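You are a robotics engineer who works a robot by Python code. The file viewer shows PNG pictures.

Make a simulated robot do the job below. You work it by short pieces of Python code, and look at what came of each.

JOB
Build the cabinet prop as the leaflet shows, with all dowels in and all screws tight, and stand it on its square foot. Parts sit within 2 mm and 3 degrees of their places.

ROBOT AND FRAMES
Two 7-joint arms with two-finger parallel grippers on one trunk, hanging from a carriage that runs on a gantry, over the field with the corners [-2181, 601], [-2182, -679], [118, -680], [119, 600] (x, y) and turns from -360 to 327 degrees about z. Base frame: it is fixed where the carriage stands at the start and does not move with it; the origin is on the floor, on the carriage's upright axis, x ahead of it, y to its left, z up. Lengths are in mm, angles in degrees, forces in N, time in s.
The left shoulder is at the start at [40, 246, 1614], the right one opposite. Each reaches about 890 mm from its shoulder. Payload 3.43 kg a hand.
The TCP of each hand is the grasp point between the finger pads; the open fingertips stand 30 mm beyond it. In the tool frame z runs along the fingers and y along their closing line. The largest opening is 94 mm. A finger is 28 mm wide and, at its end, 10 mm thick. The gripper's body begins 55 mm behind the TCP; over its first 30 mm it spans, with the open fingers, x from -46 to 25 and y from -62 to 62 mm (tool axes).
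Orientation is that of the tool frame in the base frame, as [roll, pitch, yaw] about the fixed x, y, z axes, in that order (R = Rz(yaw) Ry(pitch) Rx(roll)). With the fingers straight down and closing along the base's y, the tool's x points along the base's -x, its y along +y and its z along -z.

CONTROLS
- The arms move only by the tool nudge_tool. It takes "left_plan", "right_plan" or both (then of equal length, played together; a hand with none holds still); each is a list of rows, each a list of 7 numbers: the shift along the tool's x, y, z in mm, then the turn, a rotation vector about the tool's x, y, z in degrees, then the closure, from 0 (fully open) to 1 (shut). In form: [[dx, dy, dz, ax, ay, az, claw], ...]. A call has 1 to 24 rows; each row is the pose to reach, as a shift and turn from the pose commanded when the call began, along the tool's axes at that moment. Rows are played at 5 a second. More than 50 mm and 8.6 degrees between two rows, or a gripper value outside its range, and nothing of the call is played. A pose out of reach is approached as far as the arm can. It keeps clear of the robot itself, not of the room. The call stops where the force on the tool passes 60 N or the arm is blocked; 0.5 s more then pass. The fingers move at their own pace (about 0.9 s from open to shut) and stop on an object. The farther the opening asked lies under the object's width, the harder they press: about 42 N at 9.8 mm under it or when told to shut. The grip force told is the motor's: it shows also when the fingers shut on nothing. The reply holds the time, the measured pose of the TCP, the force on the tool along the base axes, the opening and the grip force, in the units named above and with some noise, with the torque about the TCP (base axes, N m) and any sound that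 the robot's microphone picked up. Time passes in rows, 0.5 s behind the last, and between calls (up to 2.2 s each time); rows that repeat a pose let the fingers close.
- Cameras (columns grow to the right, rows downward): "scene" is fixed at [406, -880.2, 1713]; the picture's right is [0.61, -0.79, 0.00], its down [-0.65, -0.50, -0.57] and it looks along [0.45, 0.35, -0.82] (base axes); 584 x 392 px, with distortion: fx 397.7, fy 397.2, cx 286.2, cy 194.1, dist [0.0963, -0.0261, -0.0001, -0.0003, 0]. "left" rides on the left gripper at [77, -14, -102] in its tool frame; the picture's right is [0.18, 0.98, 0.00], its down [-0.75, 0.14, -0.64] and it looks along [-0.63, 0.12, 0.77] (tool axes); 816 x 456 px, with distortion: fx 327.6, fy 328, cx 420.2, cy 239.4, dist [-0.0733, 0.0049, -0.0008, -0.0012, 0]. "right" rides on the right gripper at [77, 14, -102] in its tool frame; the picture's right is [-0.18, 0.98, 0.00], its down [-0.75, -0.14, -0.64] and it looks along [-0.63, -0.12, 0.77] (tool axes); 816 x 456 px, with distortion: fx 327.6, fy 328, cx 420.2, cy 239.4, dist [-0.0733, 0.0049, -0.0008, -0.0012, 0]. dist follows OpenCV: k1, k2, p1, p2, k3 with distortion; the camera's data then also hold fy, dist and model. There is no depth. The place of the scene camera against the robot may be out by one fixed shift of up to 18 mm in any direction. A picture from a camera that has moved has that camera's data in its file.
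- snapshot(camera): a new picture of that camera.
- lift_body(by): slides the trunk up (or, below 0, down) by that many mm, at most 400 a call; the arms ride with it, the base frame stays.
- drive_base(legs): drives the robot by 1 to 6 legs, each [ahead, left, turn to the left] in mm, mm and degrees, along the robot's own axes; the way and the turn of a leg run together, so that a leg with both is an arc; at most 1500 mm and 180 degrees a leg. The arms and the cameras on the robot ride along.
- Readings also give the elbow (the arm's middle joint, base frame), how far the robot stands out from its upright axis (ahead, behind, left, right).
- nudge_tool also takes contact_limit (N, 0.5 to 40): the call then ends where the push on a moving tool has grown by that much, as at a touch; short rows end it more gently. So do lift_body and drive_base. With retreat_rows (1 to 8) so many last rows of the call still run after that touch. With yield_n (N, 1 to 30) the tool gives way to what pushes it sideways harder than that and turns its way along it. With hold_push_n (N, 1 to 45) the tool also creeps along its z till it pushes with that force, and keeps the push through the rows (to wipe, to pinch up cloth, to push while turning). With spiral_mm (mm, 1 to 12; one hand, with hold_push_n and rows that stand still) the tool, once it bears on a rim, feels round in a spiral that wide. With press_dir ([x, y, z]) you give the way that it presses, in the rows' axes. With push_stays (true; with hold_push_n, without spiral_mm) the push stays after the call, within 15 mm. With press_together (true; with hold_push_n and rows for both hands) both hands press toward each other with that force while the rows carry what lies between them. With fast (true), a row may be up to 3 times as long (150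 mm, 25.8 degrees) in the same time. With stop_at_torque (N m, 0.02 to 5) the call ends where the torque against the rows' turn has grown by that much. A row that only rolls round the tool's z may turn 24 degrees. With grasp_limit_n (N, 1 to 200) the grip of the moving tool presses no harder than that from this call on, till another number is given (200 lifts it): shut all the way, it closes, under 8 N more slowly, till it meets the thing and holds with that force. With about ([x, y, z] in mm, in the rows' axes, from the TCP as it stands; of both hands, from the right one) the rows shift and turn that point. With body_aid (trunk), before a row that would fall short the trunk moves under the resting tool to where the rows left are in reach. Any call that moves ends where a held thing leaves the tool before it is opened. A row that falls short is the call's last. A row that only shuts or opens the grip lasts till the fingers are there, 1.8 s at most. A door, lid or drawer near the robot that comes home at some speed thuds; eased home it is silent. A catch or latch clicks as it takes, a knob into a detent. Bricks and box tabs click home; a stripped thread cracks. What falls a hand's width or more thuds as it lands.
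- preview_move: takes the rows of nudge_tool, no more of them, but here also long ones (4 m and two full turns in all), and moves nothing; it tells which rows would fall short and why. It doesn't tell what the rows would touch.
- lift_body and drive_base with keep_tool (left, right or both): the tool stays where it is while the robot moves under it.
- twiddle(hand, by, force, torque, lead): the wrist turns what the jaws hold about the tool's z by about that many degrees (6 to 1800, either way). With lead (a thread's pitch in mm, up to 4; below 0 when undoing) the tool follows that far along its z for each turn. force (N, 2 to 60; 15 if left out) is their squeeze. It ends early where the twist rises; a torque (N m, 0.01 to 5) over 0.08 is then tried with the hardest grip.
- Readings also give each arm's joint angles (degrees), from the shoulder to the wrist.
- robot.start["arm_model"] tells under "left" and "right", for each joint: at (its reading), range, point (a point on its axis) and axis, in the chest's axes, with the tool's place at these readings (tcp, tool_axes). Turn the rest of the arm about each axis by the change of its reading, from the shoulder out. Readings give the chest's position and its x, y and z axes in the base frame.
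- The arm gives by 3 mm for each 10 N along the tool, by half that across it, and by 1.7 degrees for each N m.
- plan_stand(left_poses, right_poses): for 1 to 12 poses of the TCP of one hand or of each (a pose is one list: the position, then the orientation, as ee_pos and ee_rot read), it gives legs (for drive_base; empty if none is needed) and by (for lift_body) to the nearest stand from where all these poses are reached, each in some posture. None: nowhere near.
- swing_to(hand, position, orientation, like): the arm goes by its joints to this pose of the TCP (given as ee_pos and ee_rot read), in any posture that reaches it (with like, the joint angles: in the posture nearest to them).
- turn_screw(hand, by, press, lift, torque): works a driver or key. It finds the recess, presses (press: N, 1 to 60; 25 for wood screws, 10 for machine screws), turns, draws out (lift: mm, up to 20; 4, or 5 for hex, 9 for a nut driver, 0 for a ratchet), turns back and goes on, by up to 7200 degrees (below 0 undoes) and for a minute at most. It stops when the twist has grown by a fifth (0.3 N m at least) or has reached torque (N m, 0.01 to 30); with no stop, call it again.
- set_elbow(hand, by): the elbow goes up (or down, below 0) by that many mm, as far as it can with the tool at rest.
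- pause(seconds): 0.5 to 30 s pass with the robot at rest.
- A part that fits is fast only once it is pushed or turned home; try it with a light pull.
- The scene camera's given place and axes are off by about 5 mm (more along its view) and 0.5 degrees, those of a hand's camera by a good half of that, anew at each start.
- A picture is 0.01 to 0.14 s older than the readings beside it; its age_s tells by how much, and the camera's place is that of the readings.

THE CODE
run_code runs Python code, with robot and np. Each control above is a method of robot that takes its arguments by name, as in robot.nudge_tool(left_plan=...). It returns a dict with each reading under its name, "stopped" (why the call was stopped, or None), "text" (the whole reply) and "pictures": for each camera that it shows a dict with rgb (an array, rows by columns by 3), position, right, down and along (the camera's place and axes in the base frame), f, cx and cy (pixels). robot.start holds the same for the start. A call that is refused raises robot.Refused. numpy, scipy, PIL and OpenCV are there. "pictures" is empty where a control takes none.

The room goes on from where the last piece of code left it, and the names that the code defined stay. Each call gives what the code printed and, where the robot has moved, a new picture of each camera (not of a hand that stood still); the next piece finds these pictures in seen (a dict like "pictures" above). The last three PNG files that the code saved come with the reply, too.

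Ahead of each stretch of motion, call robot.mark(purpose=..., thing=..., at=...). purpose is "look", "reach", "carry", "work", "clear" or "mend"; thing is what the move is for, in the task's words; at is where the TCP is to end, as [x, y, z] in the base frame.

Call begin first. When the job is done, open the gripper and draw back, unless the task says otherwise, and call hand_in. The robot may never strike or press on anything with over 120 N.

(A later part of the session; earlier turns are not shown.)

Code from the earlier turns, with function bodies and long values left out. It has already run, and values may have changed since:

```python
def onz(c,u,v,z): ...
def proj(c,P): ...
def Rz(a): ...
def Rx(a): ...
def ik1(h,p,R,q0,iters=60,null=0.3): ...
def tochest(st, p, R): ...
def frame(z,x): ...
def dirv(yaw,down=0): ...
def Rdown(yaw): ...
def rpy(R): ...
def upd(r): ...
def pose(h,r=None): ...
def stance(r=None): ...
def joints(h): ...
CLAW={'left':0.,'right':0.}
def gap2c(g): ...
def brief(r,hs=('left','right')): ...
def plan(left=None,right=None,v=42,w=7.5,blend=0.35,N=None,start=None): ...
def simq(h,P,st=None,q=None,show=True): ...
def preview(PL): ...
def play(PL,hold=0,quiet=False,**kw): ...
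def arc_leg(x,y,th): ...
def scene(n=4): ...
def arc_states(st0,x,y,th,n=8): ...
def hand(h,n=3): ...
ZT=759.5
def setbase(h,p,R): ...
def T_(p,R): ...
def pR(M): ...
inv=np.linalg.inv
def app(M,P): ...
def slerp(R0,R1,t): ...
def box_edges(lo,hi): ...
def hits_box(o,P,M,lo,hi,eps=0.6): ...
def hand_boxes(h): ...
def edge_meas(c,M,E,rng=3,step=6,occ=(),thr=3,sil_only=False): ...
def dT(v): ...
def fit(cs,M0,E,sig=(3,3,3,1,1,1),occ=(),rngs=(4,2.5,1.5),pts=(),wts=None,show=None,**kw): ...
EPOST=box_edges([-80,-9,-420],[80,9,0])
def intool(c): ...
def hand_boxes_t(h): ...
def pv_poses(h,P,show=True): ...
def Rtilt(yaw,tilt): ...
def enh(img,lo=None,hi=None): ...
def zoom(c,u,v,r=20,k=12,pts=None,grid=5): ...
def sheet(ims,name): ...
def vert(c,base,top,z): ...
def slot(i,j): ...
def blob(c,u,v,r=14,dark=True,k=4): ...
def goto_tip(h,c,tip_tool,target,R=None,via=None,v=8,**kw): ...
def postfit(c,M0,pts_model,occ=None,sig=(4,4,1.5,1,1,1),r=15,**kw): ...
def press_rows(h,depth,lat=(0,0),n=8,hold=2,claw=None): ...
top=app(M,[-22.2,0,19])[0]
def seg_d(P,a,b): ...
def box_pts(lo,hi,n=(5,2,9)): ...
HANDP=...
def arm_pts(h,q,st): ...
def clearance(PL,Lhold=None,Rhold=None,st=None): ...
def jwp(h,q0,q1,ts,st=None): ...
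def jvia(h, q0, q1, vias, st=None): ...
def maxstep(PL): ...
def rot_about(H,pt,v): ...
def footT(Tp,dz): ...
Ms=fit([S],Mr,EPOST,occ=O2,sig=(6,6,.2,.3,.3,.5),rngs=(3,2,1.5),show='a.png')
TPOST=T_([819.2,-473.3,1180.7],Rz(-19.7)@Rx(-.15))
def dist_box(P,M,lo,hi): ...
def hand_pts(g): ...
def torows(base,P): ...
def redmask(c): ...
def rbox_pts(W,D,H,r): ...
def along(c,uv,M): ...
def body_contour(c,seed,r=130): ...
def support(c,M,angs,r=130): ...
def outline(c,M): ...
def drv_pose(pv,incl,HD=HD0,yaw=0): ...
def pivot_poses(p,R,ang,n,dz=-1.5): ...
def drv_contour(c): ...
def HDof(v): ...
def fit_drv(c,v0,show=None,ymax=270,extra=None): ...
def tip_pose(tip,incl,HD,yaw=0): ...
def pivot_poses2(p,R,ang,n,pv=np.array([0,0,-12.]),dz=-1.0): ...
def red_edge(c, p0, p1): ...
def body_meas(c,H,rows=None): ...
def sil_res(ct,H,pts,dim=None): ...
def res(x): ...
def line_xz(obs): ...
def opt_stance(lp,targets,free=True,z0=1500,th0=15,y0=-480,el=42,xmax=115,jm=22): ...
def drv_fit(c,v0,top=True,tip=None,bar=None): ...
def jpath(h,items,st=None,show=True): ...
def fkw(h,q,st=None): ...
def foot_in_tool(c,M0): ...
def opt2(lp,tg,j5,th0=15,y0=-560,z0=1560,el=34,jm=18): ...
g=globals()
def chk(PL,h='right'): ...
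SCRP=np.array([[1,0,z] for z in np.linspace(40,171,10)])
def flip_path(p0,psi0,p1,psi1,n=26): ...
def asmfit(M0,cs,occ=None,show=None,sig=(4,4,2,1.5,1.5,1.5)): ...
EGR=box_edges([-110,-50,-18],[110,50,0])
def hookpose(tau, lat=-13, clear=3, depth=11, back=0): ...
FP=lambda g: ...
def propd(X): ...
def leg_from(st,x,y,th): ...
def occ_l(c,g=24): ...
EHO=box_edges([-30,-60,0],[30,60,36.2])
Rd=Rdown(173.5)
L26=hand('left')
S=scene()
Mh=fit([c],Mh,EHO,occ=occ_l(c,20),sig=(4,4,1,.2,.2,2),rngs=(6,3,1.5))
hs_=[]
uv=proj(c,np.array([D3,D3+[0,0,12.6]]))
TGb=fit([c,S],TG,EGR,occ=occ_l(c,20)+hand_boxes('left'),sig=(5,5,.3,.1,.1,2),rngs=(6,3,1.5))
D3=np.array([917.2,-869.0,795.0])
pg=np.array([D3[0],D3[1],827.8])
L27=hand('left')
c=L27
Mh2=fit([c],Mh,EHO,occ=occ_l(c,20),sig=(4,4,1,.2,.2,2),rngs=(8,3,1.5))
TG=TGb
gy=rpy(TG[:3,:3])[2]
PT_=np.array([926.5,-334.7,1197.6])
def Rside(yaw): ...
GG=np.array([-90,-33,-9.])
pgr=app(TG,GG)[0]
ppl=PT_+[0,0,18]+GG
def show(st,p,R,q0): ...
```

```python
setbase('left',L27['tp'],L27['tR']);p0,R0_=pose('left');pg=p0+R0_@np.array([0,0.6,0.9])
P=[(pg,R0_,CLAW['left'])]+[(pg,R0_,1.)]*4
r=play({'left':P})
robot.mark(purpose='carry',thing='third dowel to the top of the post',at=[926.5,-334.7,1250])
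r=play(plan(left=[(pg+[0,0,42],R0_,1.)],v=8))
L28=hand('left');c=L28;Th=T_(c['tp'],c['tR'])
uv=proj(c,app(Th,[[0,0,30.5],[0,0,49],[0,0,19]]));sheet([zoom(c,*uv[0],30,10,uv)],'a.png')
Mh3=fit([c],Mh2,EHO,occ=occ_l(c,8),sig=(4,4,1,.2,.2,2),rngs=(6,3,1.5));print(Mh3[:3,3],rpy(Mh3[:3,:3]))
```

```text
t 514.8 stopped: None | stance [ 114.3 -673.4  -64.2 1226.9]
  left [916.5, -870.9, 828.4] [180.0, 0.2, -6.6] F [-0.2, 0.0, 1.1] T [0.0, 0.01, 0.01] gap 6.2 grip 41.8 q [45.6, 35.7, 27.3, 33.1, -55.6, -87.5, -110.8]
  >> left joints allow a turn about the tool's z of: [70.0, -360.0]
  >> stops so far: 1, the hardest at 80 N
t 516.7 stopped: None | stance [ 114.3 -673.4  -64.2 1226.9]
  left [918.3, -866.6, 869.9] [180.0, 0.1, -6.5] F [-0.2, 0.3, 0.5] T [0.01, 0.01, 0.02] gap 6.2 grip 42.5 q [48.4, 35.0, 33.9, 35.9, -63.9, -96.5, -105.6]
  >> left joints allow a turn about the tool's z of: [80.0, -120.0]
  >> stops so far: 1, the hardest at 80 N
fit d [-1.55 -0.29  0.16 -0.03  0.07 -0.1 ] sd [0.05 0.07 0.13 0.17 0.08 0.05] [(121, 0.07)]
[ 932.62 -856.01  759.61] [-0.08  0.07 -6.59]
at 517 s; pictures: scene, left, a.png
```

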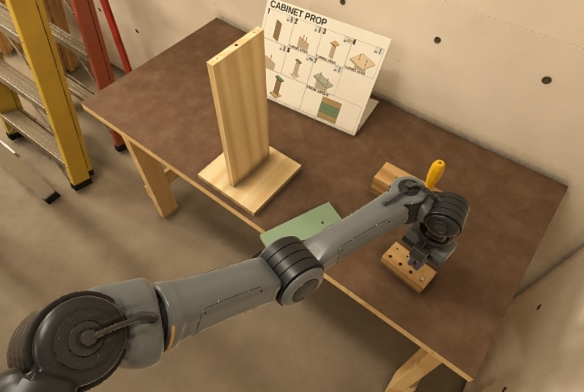

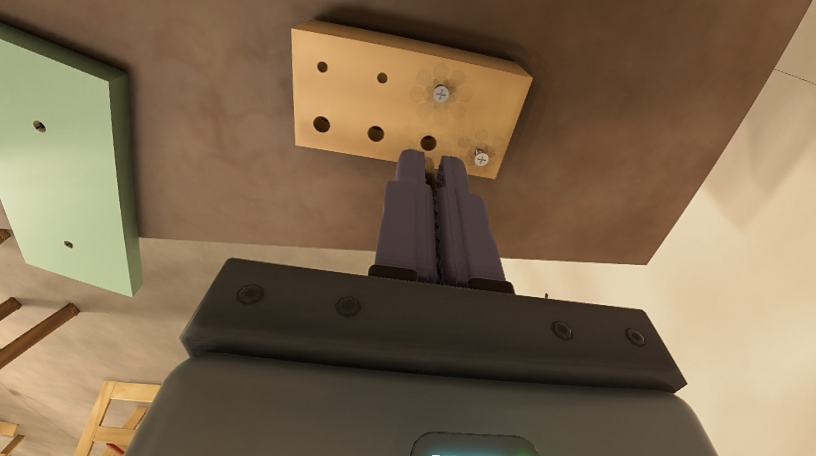

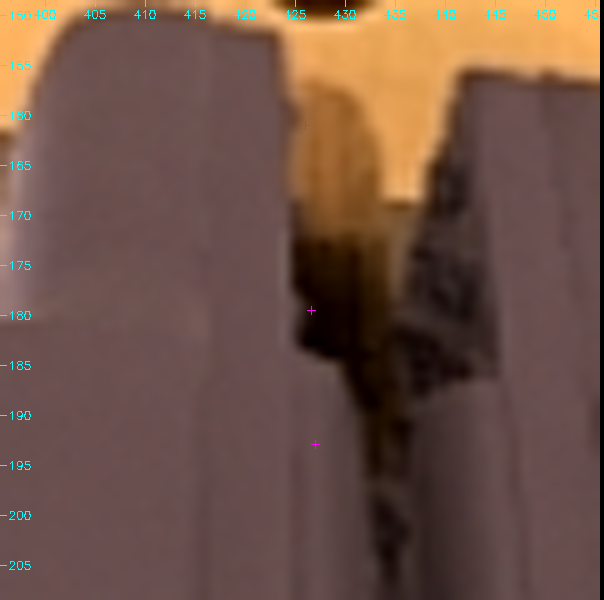

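```python
print(uv, proj(c,app(Th,[[3,0,49],[4,0,48]])))
r=upd(robot.lift_body(by=396));brief(r,('left',))
p,R=pose('left');st=stance();pc,Rc=tochest(st,p,R)
# stand that puts the dowel over the hole
x0=99.;rad=np.hypot(*pc[:2]);dy=np.sqrt(max(rad**2-(PT_[0]-x0)**2,0));print(rad,dy)
hd=-np.degrees(np.arctan2(pc[1],pc[0]));stE=(x0,PT_[1],hd);print(stE,max(s_[0] for s_ in arc_states(st,*stE,n=12)),p[2]-49-PT_[2])
if not r['stopped'] and p[2]-49-PT_[2]>12:
    r=upd(robot.drive_base(legs=[arc_leg(*stE)]));brief(r)
L29=hand('left');S=scene()
```

```text
[[426.58 179.51]
 [425.98 161.02]
 [427.02 192.91]] [[427.16 155.64]
 [427.6  154.72]]
t 522.1 stopped: None | stance [ 114.8 -672.7  -64.2 1619.9]
  left [919.3, -867.2, 1264.3] [180.0, 0.1, -6.6] F [0.3, -0.6, -0.2] T [0.02, 0.0, 0.01] gap 6.2 grip 41.8 q [48.1, 34.4, 35.0, 37.0, -63.2, -97.6, -106.6]
  >> stops so far: 1, the hardest at 80 N
827.6777754657908 17.153716798408443
(99.0, np.float64(-334.7), np.float64(-50.60868184710881)) 118.45680122550989 17.700000000000045
t 524.5 stopped: None | stance [  96.5 -335.9  -50.6 1619.8]
  left [925.3, -339.1, 1265.4] [179.9, 0.2, 6.9] F [0.7, -0.8, -0.7] T [0.0, -0.02, 0.03] gap 6.2 grip 42.0 q [48.2, 34.4, 35.0, 37.0, -63.2, -97.7, -106.7]
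  right [79.2, -770.8, 1119.5] [-179.3, 2.1, 60.0] F [0.1, 0.4, -3.0] T [-0.05, -0.02, -0.04] gap 46.3 grip 40.2 q [-11.0, 19.8, -20.7, 112.3, 66.4, -103.3, 28.2]
  >> stops so far: 1, the hardest at 80 N
at 525 s; pictures: scene, right, left
```

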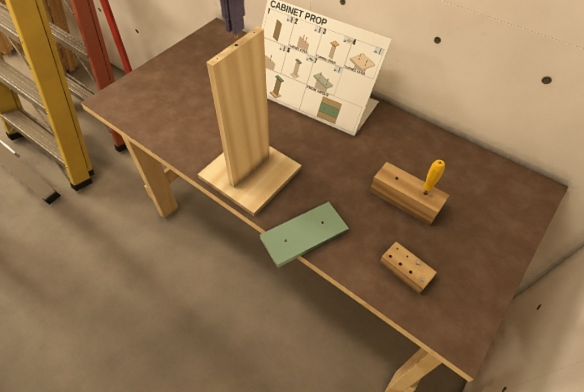

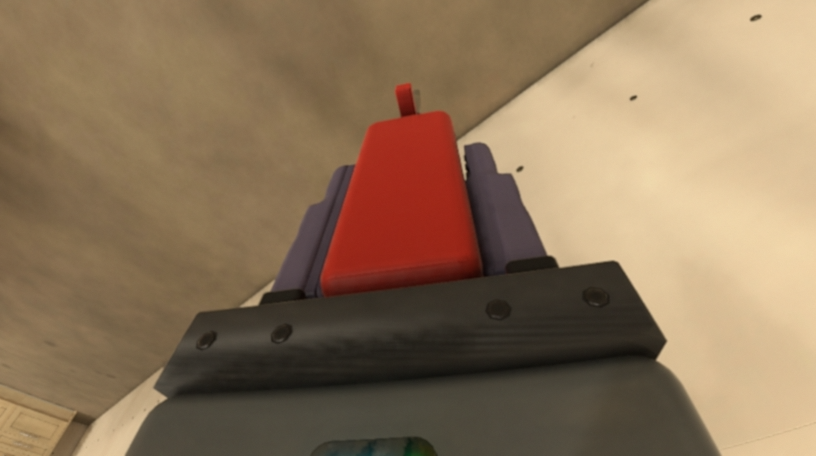

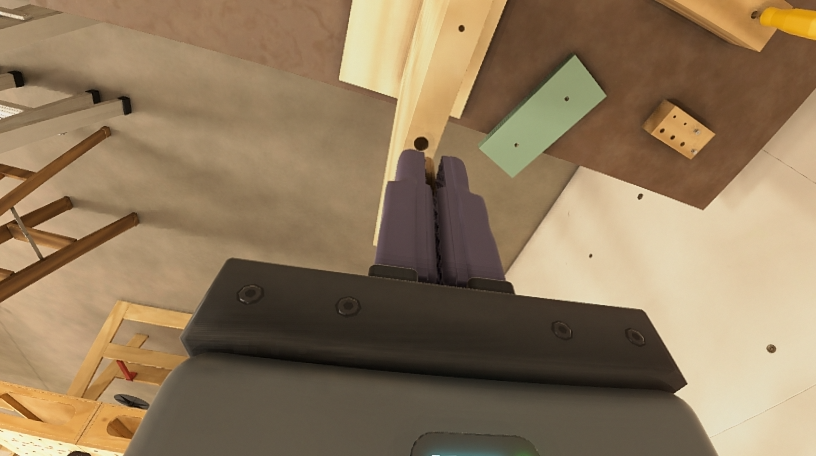

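```python
c=L29;Th=T_(c['tp'],c['tR'])
b1,d1=blob(c,421,143,12);b2,d2=blob(c,461,28,8);print(b1,d1,b2,d2)
for z in (1196,1197.5,1199):
    h1,h2=onz(c,*b1,z),onz(c,*b2,z);print(z,h1,h2,np.linalg.norm(h1-h2),np.degrees(np.arctan2(*(h2-h1)[1::-1])))
TOP=T_([926.5,-334.7,1197.6],Rz(-0.3))
TOP=fit([c],TOP,EPOST,occ=occ_l(c,8),sig=(4,4,1.5,.3,.3,1),rngs=(5,3,1.5),pts=[(c,[0,0,0],b1),(c,[58,0,0],b2)],show='b.png');print(TOP[:3,3],rpy(TOP[:3,:3]))
uv=proj(c,app(Th,[[0,0,49],[0,0,30.5]]));uvs=proj(S,np.array([app(Th,[0,0,49])[0],TOP[:3,3]]))
sheet([zoom(c,*uv[0],26,10,uv),zoom(S,*uvs[0],20,13,uvs)],'a.png')
```

```text
[420.73 143.32] 14.144177723236952 [461.07  28.  ] 6.345565428096185
1196 [ 925.   -336.45 1196.  ] [ 983.78 -336.89 1196.  ] 58.772926549342195 -0.429459533674536
1197.5 [ 925.64 -336.24 1197.5 ] [ 983.9  -336.68 1197.5 ] 58.25748280916137 -0.4294595336745384
1199 [ 926.28 -336.04 1199.  ] [ 984.02 -336.47 1199.  ] 57.742039068980546 -0.42945953367454076
fit d [-0.73 -1.74 -0.35 -0.04  0.13  0.  ] sd [0.14 0.09 0.49 0.03 0.25 0.09] [(66, 0.16)]
[ 925.76 -336.44 1197.25] [-0.04  0.13 -0.3 ]
at 525 s; pictures: b.png, a.png
```

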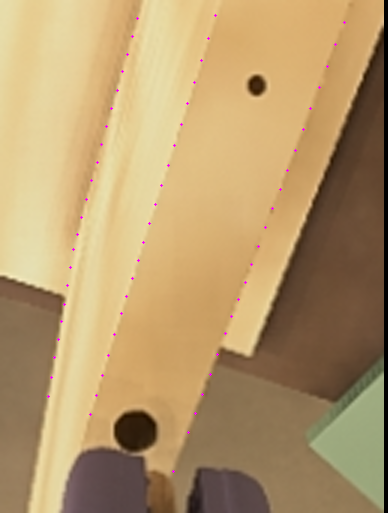

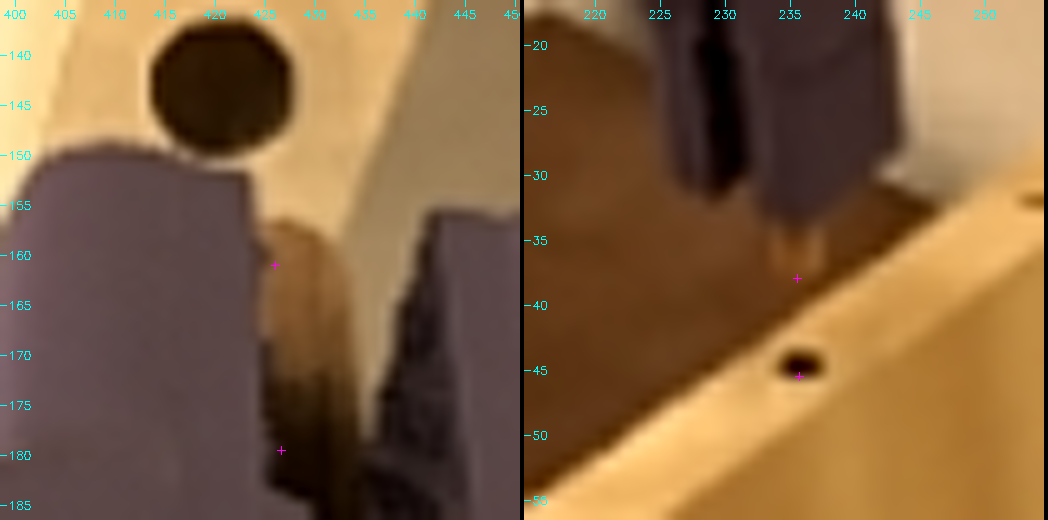

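```python
TIPL=np.array([-0.3,0,49.]);HC=np.array([925.7,-336.3,1197.5])
r=goto_tip('left',L29,TIPL,HC+[0,0,2.5],R=Rdown(187),via=np.array([0,0,6.]),v=6,hold=1)
L30=hand('left');c=L30;Th=T_(c['tp'],c['tR']);S=scene()
b2,d2=blob(c,*proj(c,app(TOP,[58,0,0]))[0],9)
TOP2=fit([c],TOP,EPOST,occ=occ_l(c,8),sig=(4,4,.5,.1,.1,.3),rngs=(5,3,1.5),pts=[(c,[58,0,0],b2)]);print(TOP2[:3,3],'tip',app(Th,TIPL))
uv=proj(c,np.array([app(Th,TIPL)[0],TOP2[:3,3]]));uvs=proj(S,np.array([app(Th,TIPL)[0],TOP2[:3,3]]))
sheet([zoom(c,*uv[0],26,10,uv),zoom(S,*uvs[0],20,13,uvs)],'a.png')
```

```text
t 526.6 stopped: None | stance [  96.4 -335.6  -50.6 1619.8]
  left [924.4, -336.9, 1249.4] [179.9, 0.2, 6.9] F [-0.6, 0.2, 0.1] T [0.01, 0.02, 0.03] gap 6.2 grip 42.6 q [46.9, 35.2, 32.3, 35.7, -60.6, -93.8, -108.2]
  >> left joints allow a turn about the tool's z of: [80.0, -360.0]
  >> stops so far: 1, the hardest at 80 N
fit d [-0.53 -0.27 -0.04  0.01 -0.01 -0.05] sd [0.13 0.1  0.46 0.03 0.1  0.1 ] [(47, 0.12)]
[ 925.22 -336.71 1197.21] tip [[ 924.72 -336.86 1200.45]]
at 527 s; pictures: scene, left, a.png
```

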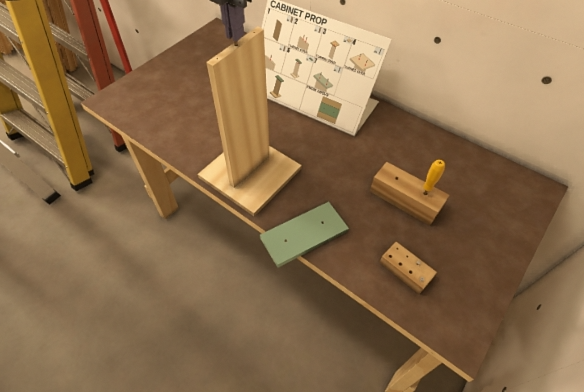

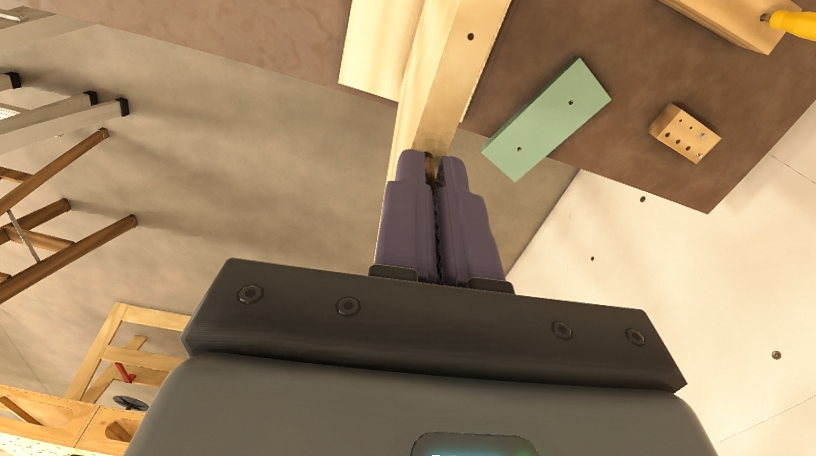

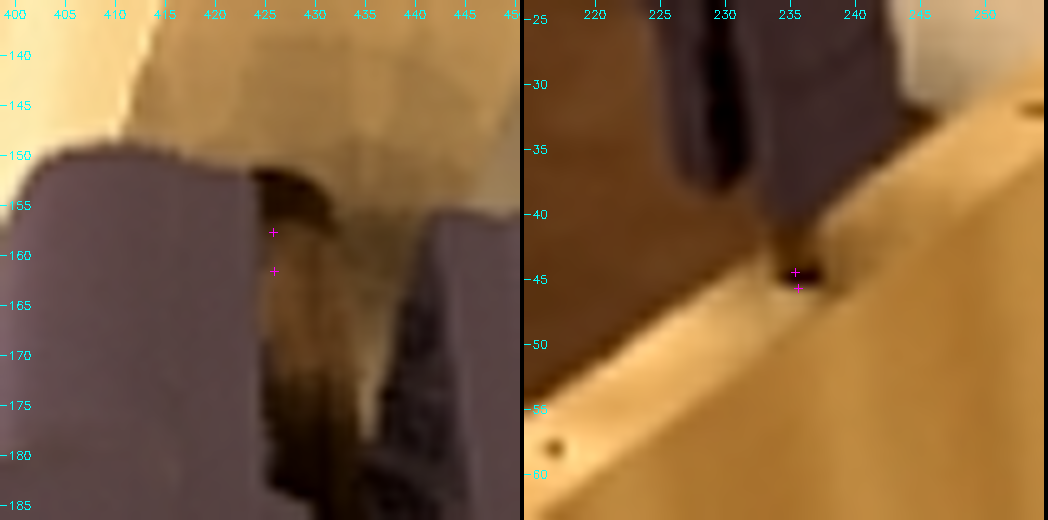

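```python
robot.mark(purpose='work',thing='third dowel into the centre hole',at=[925.2,-336.7,1234])
r=upd(robot.nudge_tool(left_plan=[[0,0,0,0,0,0,1]]*3,hold_push_n=22,spiral_mm=3));print(r['text'])
L31=hand('left');S=scene()
```

```text
time_s: 530.9
left_ee_pos: [927.5, -334.5, 1232.2]
left_ee_rot: [179.8, 0.6, 7.1]
left_contact_force: [3.7, -0.1, 1.7]
left_mean force: [-0.51, 0.27, 9.63]
left_ft_torque: [0.03, 0.01, -0.02]
left_finger_gap: 6.2
left_grip_force: 42.0
left_joint angles: [46.7, 36.3, 28.7, 32.6, -56.7, -89.4, -110.6]
left_elbow: [610.0, -236.7, 1461.1]
right_ee_pos: [81.0, -768.9, 1119.1]
right_ee_rot: [-179.3, 2.1, 60.0]
right_contact_force: [-0.4, -0.2, -2.8]
right_mean force: [0.1, 0.08, -3.07]
right_ft_torque: [-0.02, 0.01, 0.0]
right_finger_gap: 46.3
right_grip_force: 40.5
right_joint angles: [-11.0, 19.9, -20.7, 112.4, 66.4, -103.4, 28.4]
right_elbow: [-167.7, -565.2, 1300.2]
left joints allow a turn about the tool's z of: [70.0, -360.0]
the left tool went since the first touch: [1.4, 0.4, -8.8]
trunk travel left (down, up): [-773.0, 8.0]
robot x, y, heading: [98.1, -337.5, -50.6]
stands out: [581.0, 94.0, 741.0, 423.0]
chest position: [96.8, -335.5, 1619.5]
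chest axes: [[0.6353, -0.7722, 0.0002], [0.7722, 0.6353, 0.0005], [-0.0005, -0.0001, 1.0]]
stops so far: 1, the hardest at 80 N
stopped in row 3 (left hand): it sank and bears again, or is held from two sides; the commanded pose is now the measured one
at 531 s; pictures: scene, left
```

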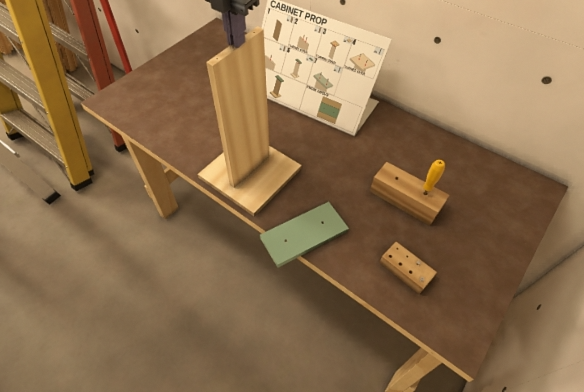

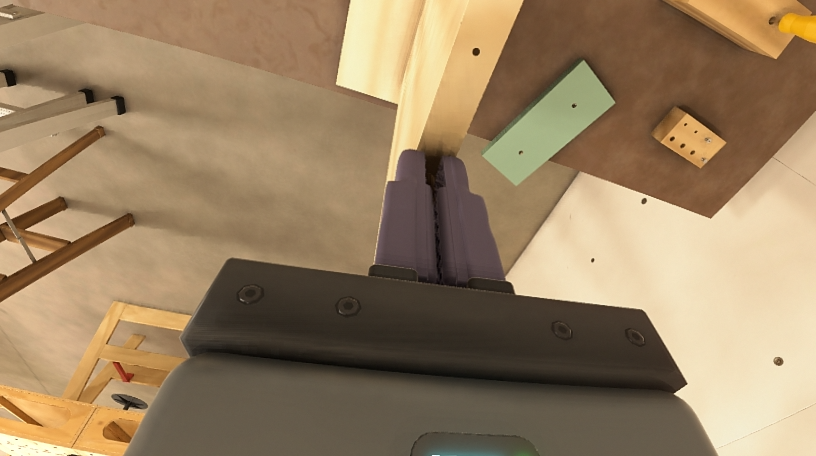

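```python
setbase('left',*pose('left'));p0,R0_=pose('left');CLAW['left']=1.
Rv=Rdown(187);hc=np.array([925.4,-336.4]);pv_=np.array([*hc,1253.])+Rv[:,1]*7.5
c16=gap2c(16);c6=gap2c(6)
P=[(p0,R0_,c16)]*3;CLAW['left']=c16
P+=plan(left=[(np.array([*hc,1250.]),Rv,c16),(pv_+[0,0,1],Rv,c16)],v=7)['left']
P+=[(pv_,Rv,c6)]*3
r=play({'left':P})
L32=hand('left');c=L32;Th=T_(c['tp'],c['tR']);S=scene()
b2,d2=blob(c,*proj(c,app(TOP2,[58,0,0]))[0],11)
TOP3=fit([c],TOP2,EPOST,occ=occ_l(c,8),sig=(4,4,.5,.1,.1,.5),rngs=(6,3,1.5),pts=[(c,[58,0,0],b2)]);print(TOP3[:3,3],rpy(TOP3[:3,:3]),'dowel in tool',app(inv(Th)@TOP3,[0,0,18]))
X=app(TOP3,[[0,0,0],[0,0,10],[0,0,18]]);uv=proj(c,X);uvs=proj(S,X)
sheet([zoom(c,*uv[0],26,10,uv),zoom(S,*uvs[0],20,13,uvs)],'a.png')
```

```text
t 534.2 stopped: None | stance [  96.5 -335.5  -50.6 1619.8]
  left [926.2, -344.3, 1250.5] [-179.8, 0.1, 7.1] F [-1.2, 0.6, -0.9] T [-0.04, -0.03, 0.01] gap 6.5 grip 0.1 q [47.8, 35.0, 30.8, 35.1, -60.5, -93.4, -107.0]
  >> left joints allow a turn about the tool's z of: [80.0, -360.0]
  >> stops so far: 1, the hardest at 80 N
fit d [ 0.3   1.34 -0.57  0.02  0.03  0.02] sd [0.13 0.09 0.4  0.03 0.1  0.1 ] [(64, 0.13)]
[ 925.53 -335.36 1196.63] [ 0.    0.15 -0.33] dowel in tool [[ 1.22 -8.59 36.01]]
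at 534 s; pictures: scene, left, a.png
```

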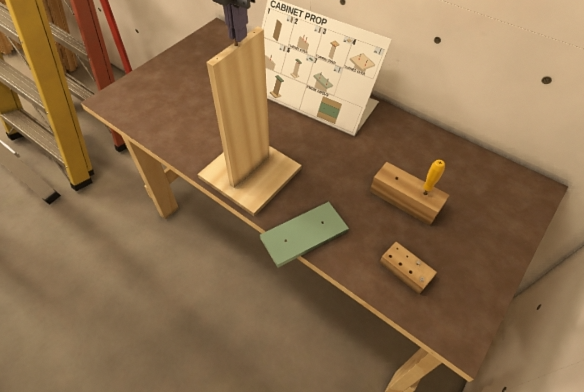

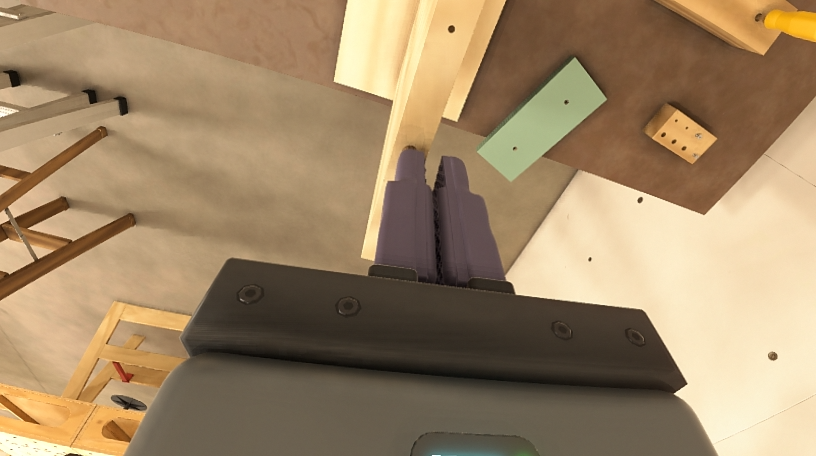

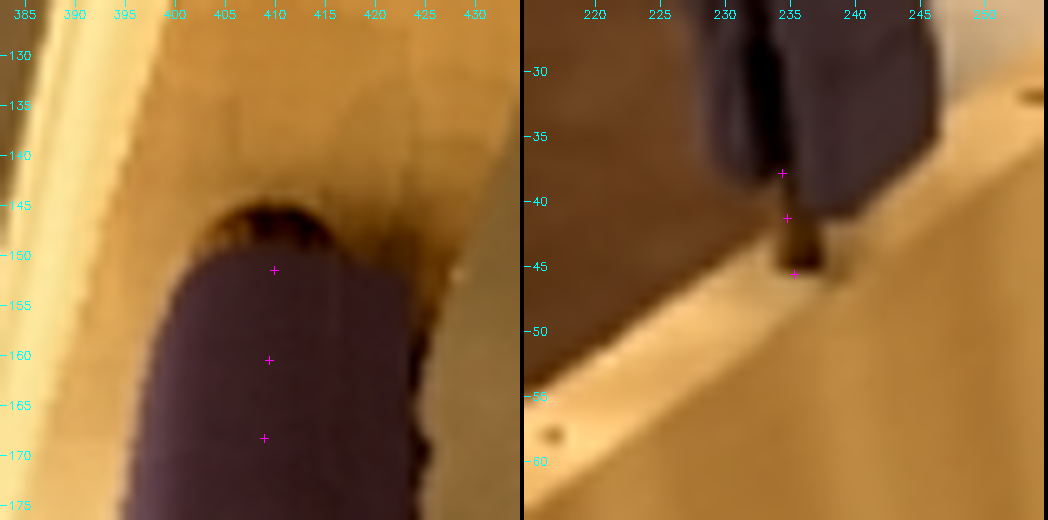

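```python
setbase('left',L32['tp'],L32['tR'])
rows=press_rows('left',0,lat=(-3.5,0),n=6,hold=8,claw=c6)
r=upd(robot.nudge_tool(left_plan=rows,hold_push_n=45));print('\n'.join(l for l in r['text'].split('\n') if not l.startswith('right')))
L33=hand('left');c=L33;Th=T_(c['tp'],c['tR']);S=scene()
b2,d2=blob(c,*proj(c,app(TOP3,[58,0,0]))[0],14)
TOP4=fit([c],TOP3,EPOST,occ=occ_l(c,8),sig=(4,4,1.5,.1,.1,.5),rngs=(6,3,1.5),pts=[(c,[58,0,0],b2)]);print(TOP4[:3,3],rpy(TOP4[:3,:3]),'post top in tool',app(inv(Th)@TOP4,[0,0,0]))
```

```text
time_s: 537.1
left_ee_pos: [932.8, -345.1, 1239.1]
left_ee_rot: [-179.7, -0.8, 7.5]
left_contact_force: [-0.5, -2.1, 45.0]
left_mean force: [-2.67, 0.58, 41.74]
left_ft_torque: [0.42, 0.27, 0.0]
left_finger_gap: 6.3
left_grip_force: 0.0
left_joint angles: [47.0, 35.7, 26.9, 33.5, -56.7, -89.0, -109.0]
left_elbow: [607.0, -241.8, 1457.5]
left joints allow a turn about the tool's z of: [70.0, -360.0]
trunk travel left (down, up): [-773.0, 8.0]
robot x, y, heading: [98.1, -337.5, -50.6]
stands out: [591.0, 94.0, 736.0, 420.0]
chest position: [100.8, -336.0, 1620.7]
chest axes: [[0.6353, -0.7722, 0.0024], [0.7722, 0.6353, 0.003], [-0.0039, 0.0, 1.0]]
stops so far: 1, the hardest at 80 N
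fit d [-0.25 -0.14 -0.12 -0.03  0.02  0.13] sd [0.14 0.1  0.54 0.03 0.1  0.1 ] [(65, 0.15)]
[ 925.28 -335.5  1196.51] [-0.03  0.17 -0.2 ] post top in tool [[-6.01 -9.78 42.16]]
at 537 s; pictures: scene, right, left
```

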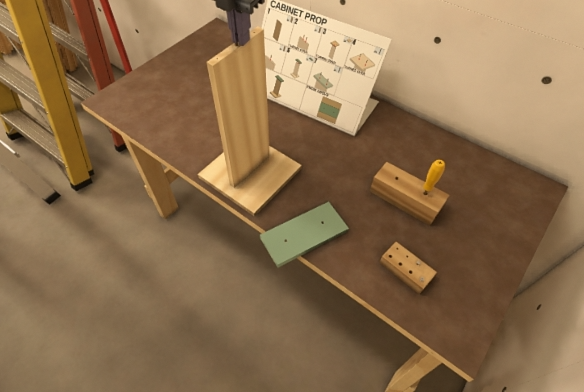

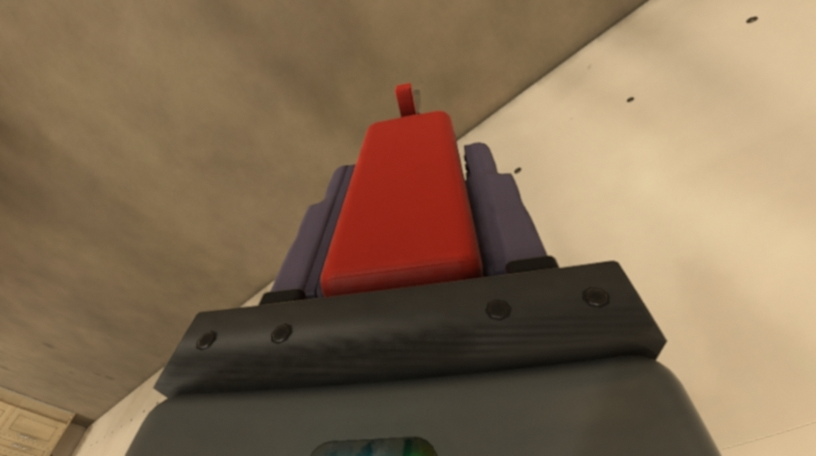

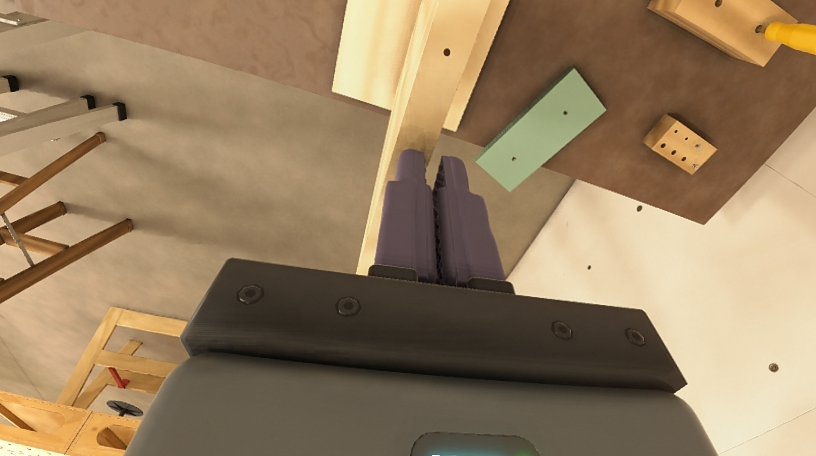

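```python
for n in ('R10','R11','R12','R13','R14','R15a','R15','R16','R17'):
    c=g[n];print(n,np.round(c['tp'],1) if 'tp' in c else None)
print(top, Ms[:3,3] if isinstance(Ms,np.ndarray) else Ms, TPOST[:3,3])
```

```text
R10 [ 840.4 -483.5 1232.1]
R11 [ 847.8 -478.5 1212.4]
R12 [ 842.6 -481.5 1233.8]
R13 [ 844.6 -487.2 1242.9]
R14 [ 921.5 -842.8  854.1]
R15a [ 921.9 -840.2 1164.9]
R15 [ 796.5 -464.6 1254.1]
R16 [ 798.8 -465.2 1236.9]
R17 [614.3  88.2 801.3]
[ 796.53 -464.87 1200.79] [ 819.42 -474.44 1180.27] [ 819.2 -473.3 1180.7]
at 537 s; pictures: none, as the robot has not moved
```

```python
r=upd(robot.pause(seconds=0.5));brief(r,('left',))
rows=press_rows('left',3.5,lat=(-3,0.5),n=4,hold=4,claw=c6)
r=upd(robot.nudge_tool(left_plan=rows));brief(r,('left',));print([l for l in r['text'].split('\n') if 'left_mean' in l])
```

```text
t 537.9 stopped: stopped (left hand): the force on the tool passed its limit at 74 N (the readings are from after the stop); the commanded pose is now the measured one | stance [  97.7 -335.7  -50.6 1619.4]
  left [930.5, -345.4, 1238.3] [-179.3, -0.5, 7.5] F [-6.4, -0.9, 10.6] T [0.07, 0.22, 0.05] gap 6.4 grip 0.2 q [47.6, 35.8, 26.6, 33.2, -56.8, -89.5, -108.8]
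  >> stops so far: 2, the hardest at 80 N
  >> stopped (left hand): the force on the tool passed its limit at 74 N (the readings are from after the stop); the commanded pose is now the measured one
t 539.7 stopped: None | stance [  99.  -335.3  -50.6 1619.6]
  left [929.5, -346.3, 1238.3] [-179.5, -0.8, 7.2] F [-2.7, -0.5, 16.4] T [0.14, 0.08, -0.01] gap 6.4 grip 0.1 q [46.9, 35.5, 27.2, 34.3, -57.8, -89.5, -107.9]
  >> left joints allow a turn about the tool's z of: [80.0, -360.0]
  >> stops so far: 2, the hardest at 80 N
['left_mean force: [0.12, -1.13, 12.83]']
at 540 s; hardest force stop 74 N; pictures: scene, right, left
```

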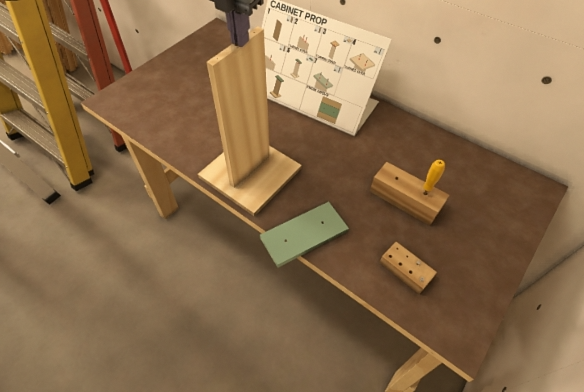

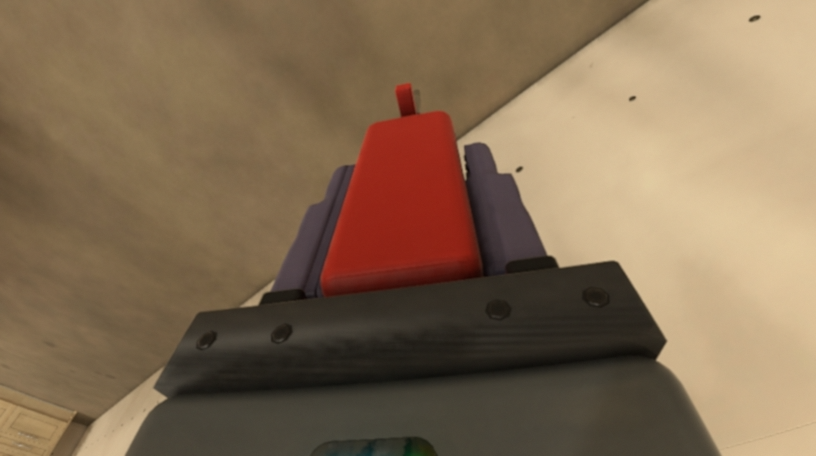

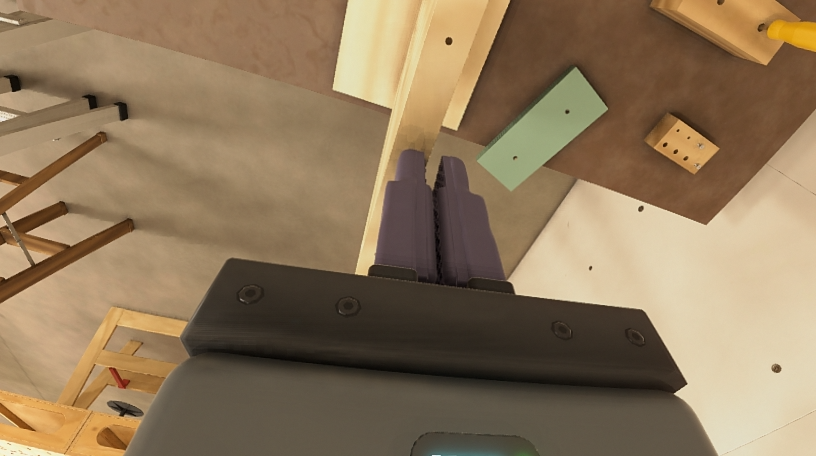

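```python
st=stance();PROP=T_([925.6,-335.6,777.5],Rz(-0.3)@Rx(180))
def propd(X): return min(dist_box(X,PROP,[-80,-9,-420],[80,9,0]),dist_box(X,PROP,[-110,-110,0],[110,110,18]),dist_box(X,PROP,[-4,-4,-431],[4,4,0]))
DZ=330
pgr=app(TG,GG)[0];ppre=pgr-80*dirv(gy)+[0,0,DZ];Rs=Rside(gy)
qb,e=ik1('left',*tochest(st,ppre,Rs),[-6,2,-5,66,50,19,-67]);print(qb.round(),e)
qg,e=ik1('left',*tochest(st,pgr+[0,0,DZ],Rs),qb);print(qg.round(),e)
p0,R0_=pose('left');qa,e=ik1('left',*tochest(st,p0+[0,0,30],R0_),joints('left'),null=0.02)
for t in np.linspace(0,1,9):
    q=qa+(qb-qa)*t;p,R=fkw('left',q);X=app(T_(p,R),np.vstack([FP(30),HANDP]))
    print(round(t,2),p.round(),R[:,2].round(2),'prop',int(propd(X)))
```

```text
[  3.   2. -18.  59.  49.  18. -67.] 2.4294332144576032e-05
[ 18.   2. -15.  39.  45.  21. -62.] 1.6998943781078126e-05
0.0 [ 930. -346. 1268.] [ 0.01  0.01 -1.  ] prop 29
0.12 [ 926. -401. 1212.] [ 0.08 -0.09 -0.99] prop 20
0.25 [ 921. -448. 1159.] [ 0.2  -0.17 -0.96] prop 26
0.38 [ 913. -486. 1114.] [ 0.36 -0.24 -0.9 ] prop 37
0.5 [ 896. -515. 1081.] [ 0.53 -0.29 -0.8 ] prop 45
0.62 [ 866. -537. 1062.] [ 0.69 -0.33 -0.64] prop 66
0.75 [ 821. -551. 1060.] [ 0.82 -0.36 -0.45] prop 104
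0.88 [ 761. -558. 1073.] [ 0.9  -0.38 -0.23] prop 153
1.0 [ 686. -556. 1099.] [ 0.92 -0.38 -0.  ] prop 221
at 540 s; pictures: none, as the robot has not moved
```

```python
c50=gap2c(50)
V=jvia('left',qa,qb,[(0.1,(912,-420,1262)),(0.35,(872,-505,1180)),(0.6,(810,-545,1125)),(0.8,(748,-556,1104))])
W=[(p0+[0,0,28],R0_,c6)]+[(p,R,c6+(c50-c6)*t) for (p,R),t in zip(V,(.1,.5,.9,1))]+[(ppre,Rs,c50)]
PL=plan(left=W,v=40,w=7.2);maxstep(PL);preview(PL);simq('left',PL['left'])
print([int(propd(app(T_(p,R),np.vstack([FP(94*(1-c)),HANDP[24:]])))) for p,R,c in PL['left']]);print([(a[0]-p0).round().tolist() for a in PL['left'][:4]])
clearance(PL,Rhold=SCRP)
```

```text
{'left': (np.float64(32.1), np.float64(7.2), 18)}
preview: every row is in reach
left rows 18 err 0.0 min margins [ 66.  21. 113.  33.  22.  19.  65.] end q [  2.  -1. -11.  61.  43.  21. -73.]
[10, 26, 42, 63, 75, 71, 65, 71, 69, 63, 73, 90, 113, 133, 160, 189, 213, 221]
[[0.0, 0.0, 11.0], [-3.0, -14.0, 26.0], [-10.0, -41.0, 26.0], [-17.0, -68.0, 20.0]]
clearance hand-hand, hand-arm [(788, 629), (779, 613), (759, 590), (733, 577), (710, 571), (691, 566), (670, 561), (646, 553), (622, 542), (597, 526), (573, 507), (550, 486), (526, 462), (504, 437), (480, 412), (453, 387), (429, 369), (421, 362)]
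at 540 s; pictures: scene
```

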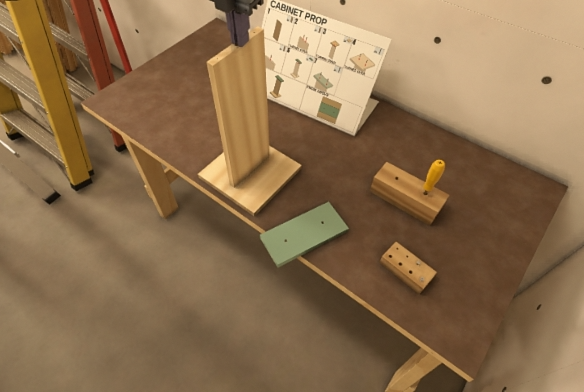

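```python
robot.mark(purpose='reach',thing='green head',at=[float(x) for x in pgr])
r=play(PL)
L34=hand('left');Sb_=scene()
if not r['stopped']:
    p,R=pose('left');print(p-ppre)
    r=upd(robot.lift_body(by=float(pgr[2]-p[2])));brief(r)
L35=hand('left');S=scene()
X=app(TOP4,[[0,0,0],[0,0,10]]);uvs=proj(Sb_,X);sheet([zoom(Sb_,*uvs[0],20,13,uvs)],'a.png')
```

```text
t 543.6 stopped: None | stance [  97.5 -337.3  -50.6 1620.9]
  left [681.2, -555.5, 1095.4] [90.0, 0.1, 67.5] F [0.7, -0.5, -0.4] T [-0.03, -0.03, 0.03] gap 49.4 grip 0.0 q [1.1, -5.5, -3.3, 61.4, 35.2, 25.7, -79.3]
  >> left joints allow a turn about the tool's z of: [140.0, -40.0]
  >> stops so far: 2, the hardest at 80 N
[-5.01  0.79 -3.28]
t 548.1 stopped: None | stance [  97.7 -336.8  -50.6 1294.6]
  left [682.0, -556.6, 768.1] [90.0, 0.2, 67.5] F [-1.0, -0.9, -0.1] T [0.03, 0.04, -0.01] gap 49.4 grip 0.0 q [1.2, -6.0, -2.2, 61.3, 34.1, 26.2, -80.1]
  right [81.0, -769.7, 793.4] [-179.3, 2.1, 60.0] F [0.0, -0.1, -3.4] T [0.02, 0.02, -0.01] gap 46.3 grip 39.7 q [-11.1, 19.5, -20.5, 112.2, 66.1, -103.1, 28.3]
  >> stops so far: 2, the hardest at 80 N
at 548 s; pictures: scene, right, left, a.png
```

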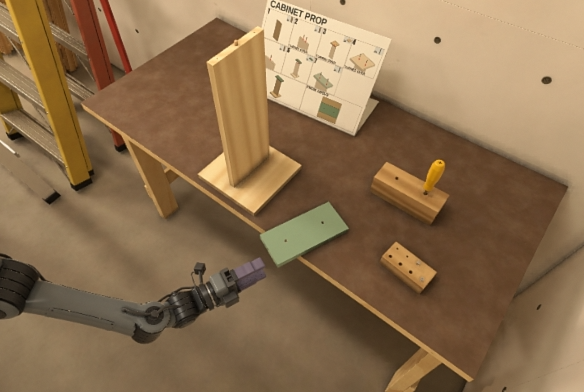

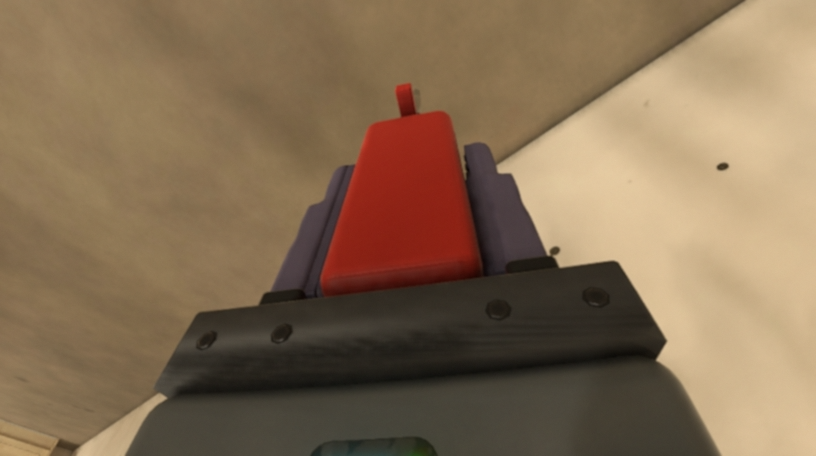

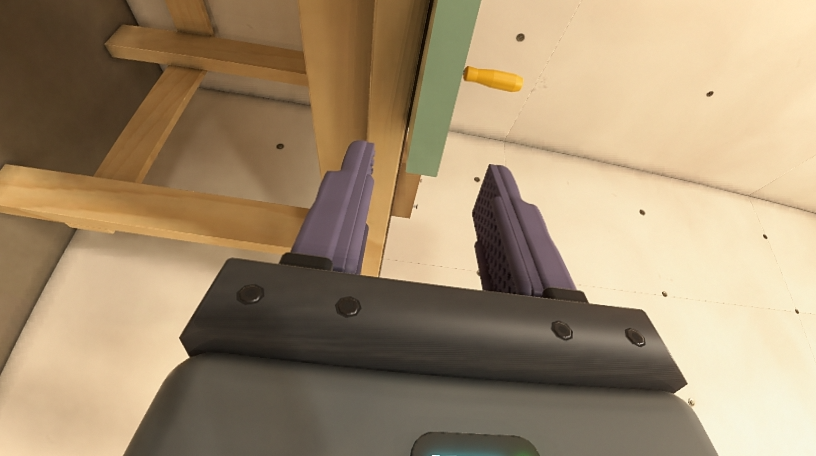

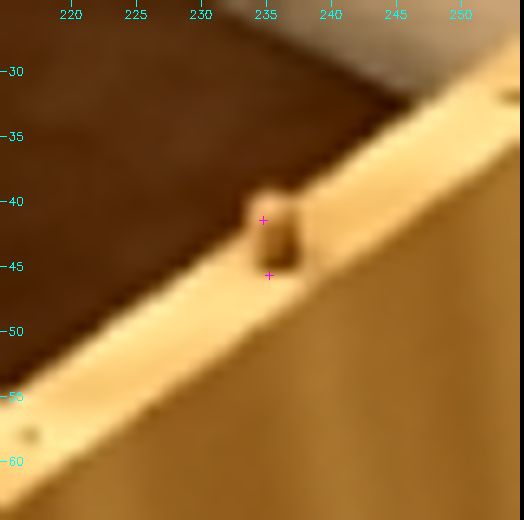

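```python
c=L35
TGc=fit([c,S],TG,EGR,occ=occ_l(c,49)+hand_boxes('left')+[(np.eye(4),[799,-1090,733],[1455,305,759])],sig=(4,4,2,.1,.1,1),rngs=(5,3,1.5),show='a.png');print(TGc[:3,3],rpy(TGc[:3,:3]))
ETb=[(np.array([799,-900,759.5]),np.array([799,-500,759.5]),np.array([-1.,0,0]),np.array([0,0,1.])),(np.array([799,-900,733.5]),np.array([799,-500,733.5]),np.array([-1.,0,0]),np.array([0,0,-1.]))]
Mt=fit([S],np.eye(4),[(np.array([799,-1000,759.5]),np.array([799,-680,759.5]),np.array([-1.,0,0]),np.array([0,0,1.])),(np.array([799,-1000,733.5]),np.array([799,-680,733.5]),np.array([-1.,0,0]),np.array([0,0,-1.]))],sig=(5,.01,.01,.001,.001,.001));print('table edge x',799+Mt[0,3])
GG=np.array([-94,-33,-9.]);pgr=app(TGc,GG)[0];gy=rpy(TGc[:3,:3])[2];X=app(T_(pgr,Rside(gy)),FP(49));print(pgr,'finger max x',X[:,0].max())
```

```text
fit d [ 0.12 -0.23 -0.58  0.   -0.02 -0.08] sd [0.31 0.27 0.18 0.06 0.09 0.19] [(63, 0.05), (48, 0.14)]
[ 855.89 -591.31  777.08] [  0.04   0.01 -22.64]
fit d [-1.23 -0.    0.    0.    0.   -0.  ] sd [0.23 0.01 0.01 0.   0.   0.  ] [(43, 0.2)]
table edge x 797.7704192716433
[ 756.43 -585.58  768.07] finger max x 789.9680706222952
at 548 s; pictures: a.png
```

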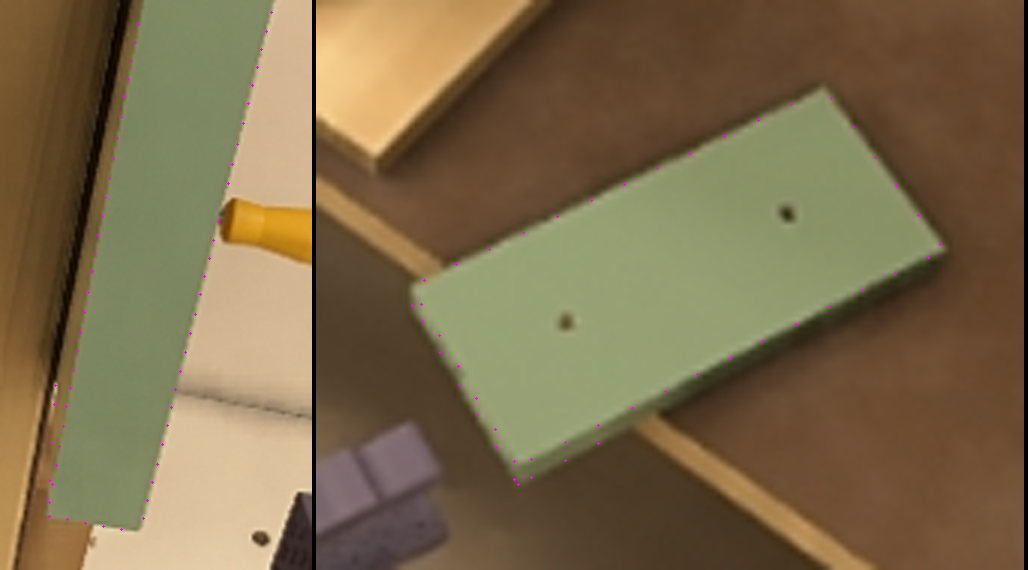

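```python
TG=TGc;Rs=Rside(gy);setbase('left',L35['tp'],L35['tR'])
r=play(plan(left=[(pgr+[0,0,0.4],Rs,gap2c(44))],v=14),hold=1)
L36=hand('left');c=L36;Th=T_(c['tp'],c['tR'])
TGd=fit([c],TG,EGR,occ=occ_l(c,44)+[(np.eye(4),[799,-1090,733],[1455,305,759])],sig=(3,3,2,.3,.3,.3),rngs=(8,3,1.5));print('tcp in head',app(inv(TGd),c['tp']))
```

```text
t 550.7 stopped: None | stance [  97.4 -336.7  -50.6 1294.5]
  left [754.9, -586.4, 768.3] [89.8, 0.0, 67.5] F [0.2, 0.0, 0.7] T [-0.02, 0.0, -0.01] gap 44.2 grip 0.1 q [15.3, -3.3, 2.1, 43.8, 31.2, 29.2, -77.9]
  >> left joints allow a turn about the tool's z of: [220.0, -90.0]
  >> stops so far: 2, the hardest at 80 N
fit d [ 0.45  0.76  0.62  0.06 -0.01  0.02] sd [0.17 1.5  0.4  0.07 0.2  0.25] [(84, 0.06)]
tcp in head [[-95.36 -34.15  -9.74]]
at 551 s; pictures: scene, left
```

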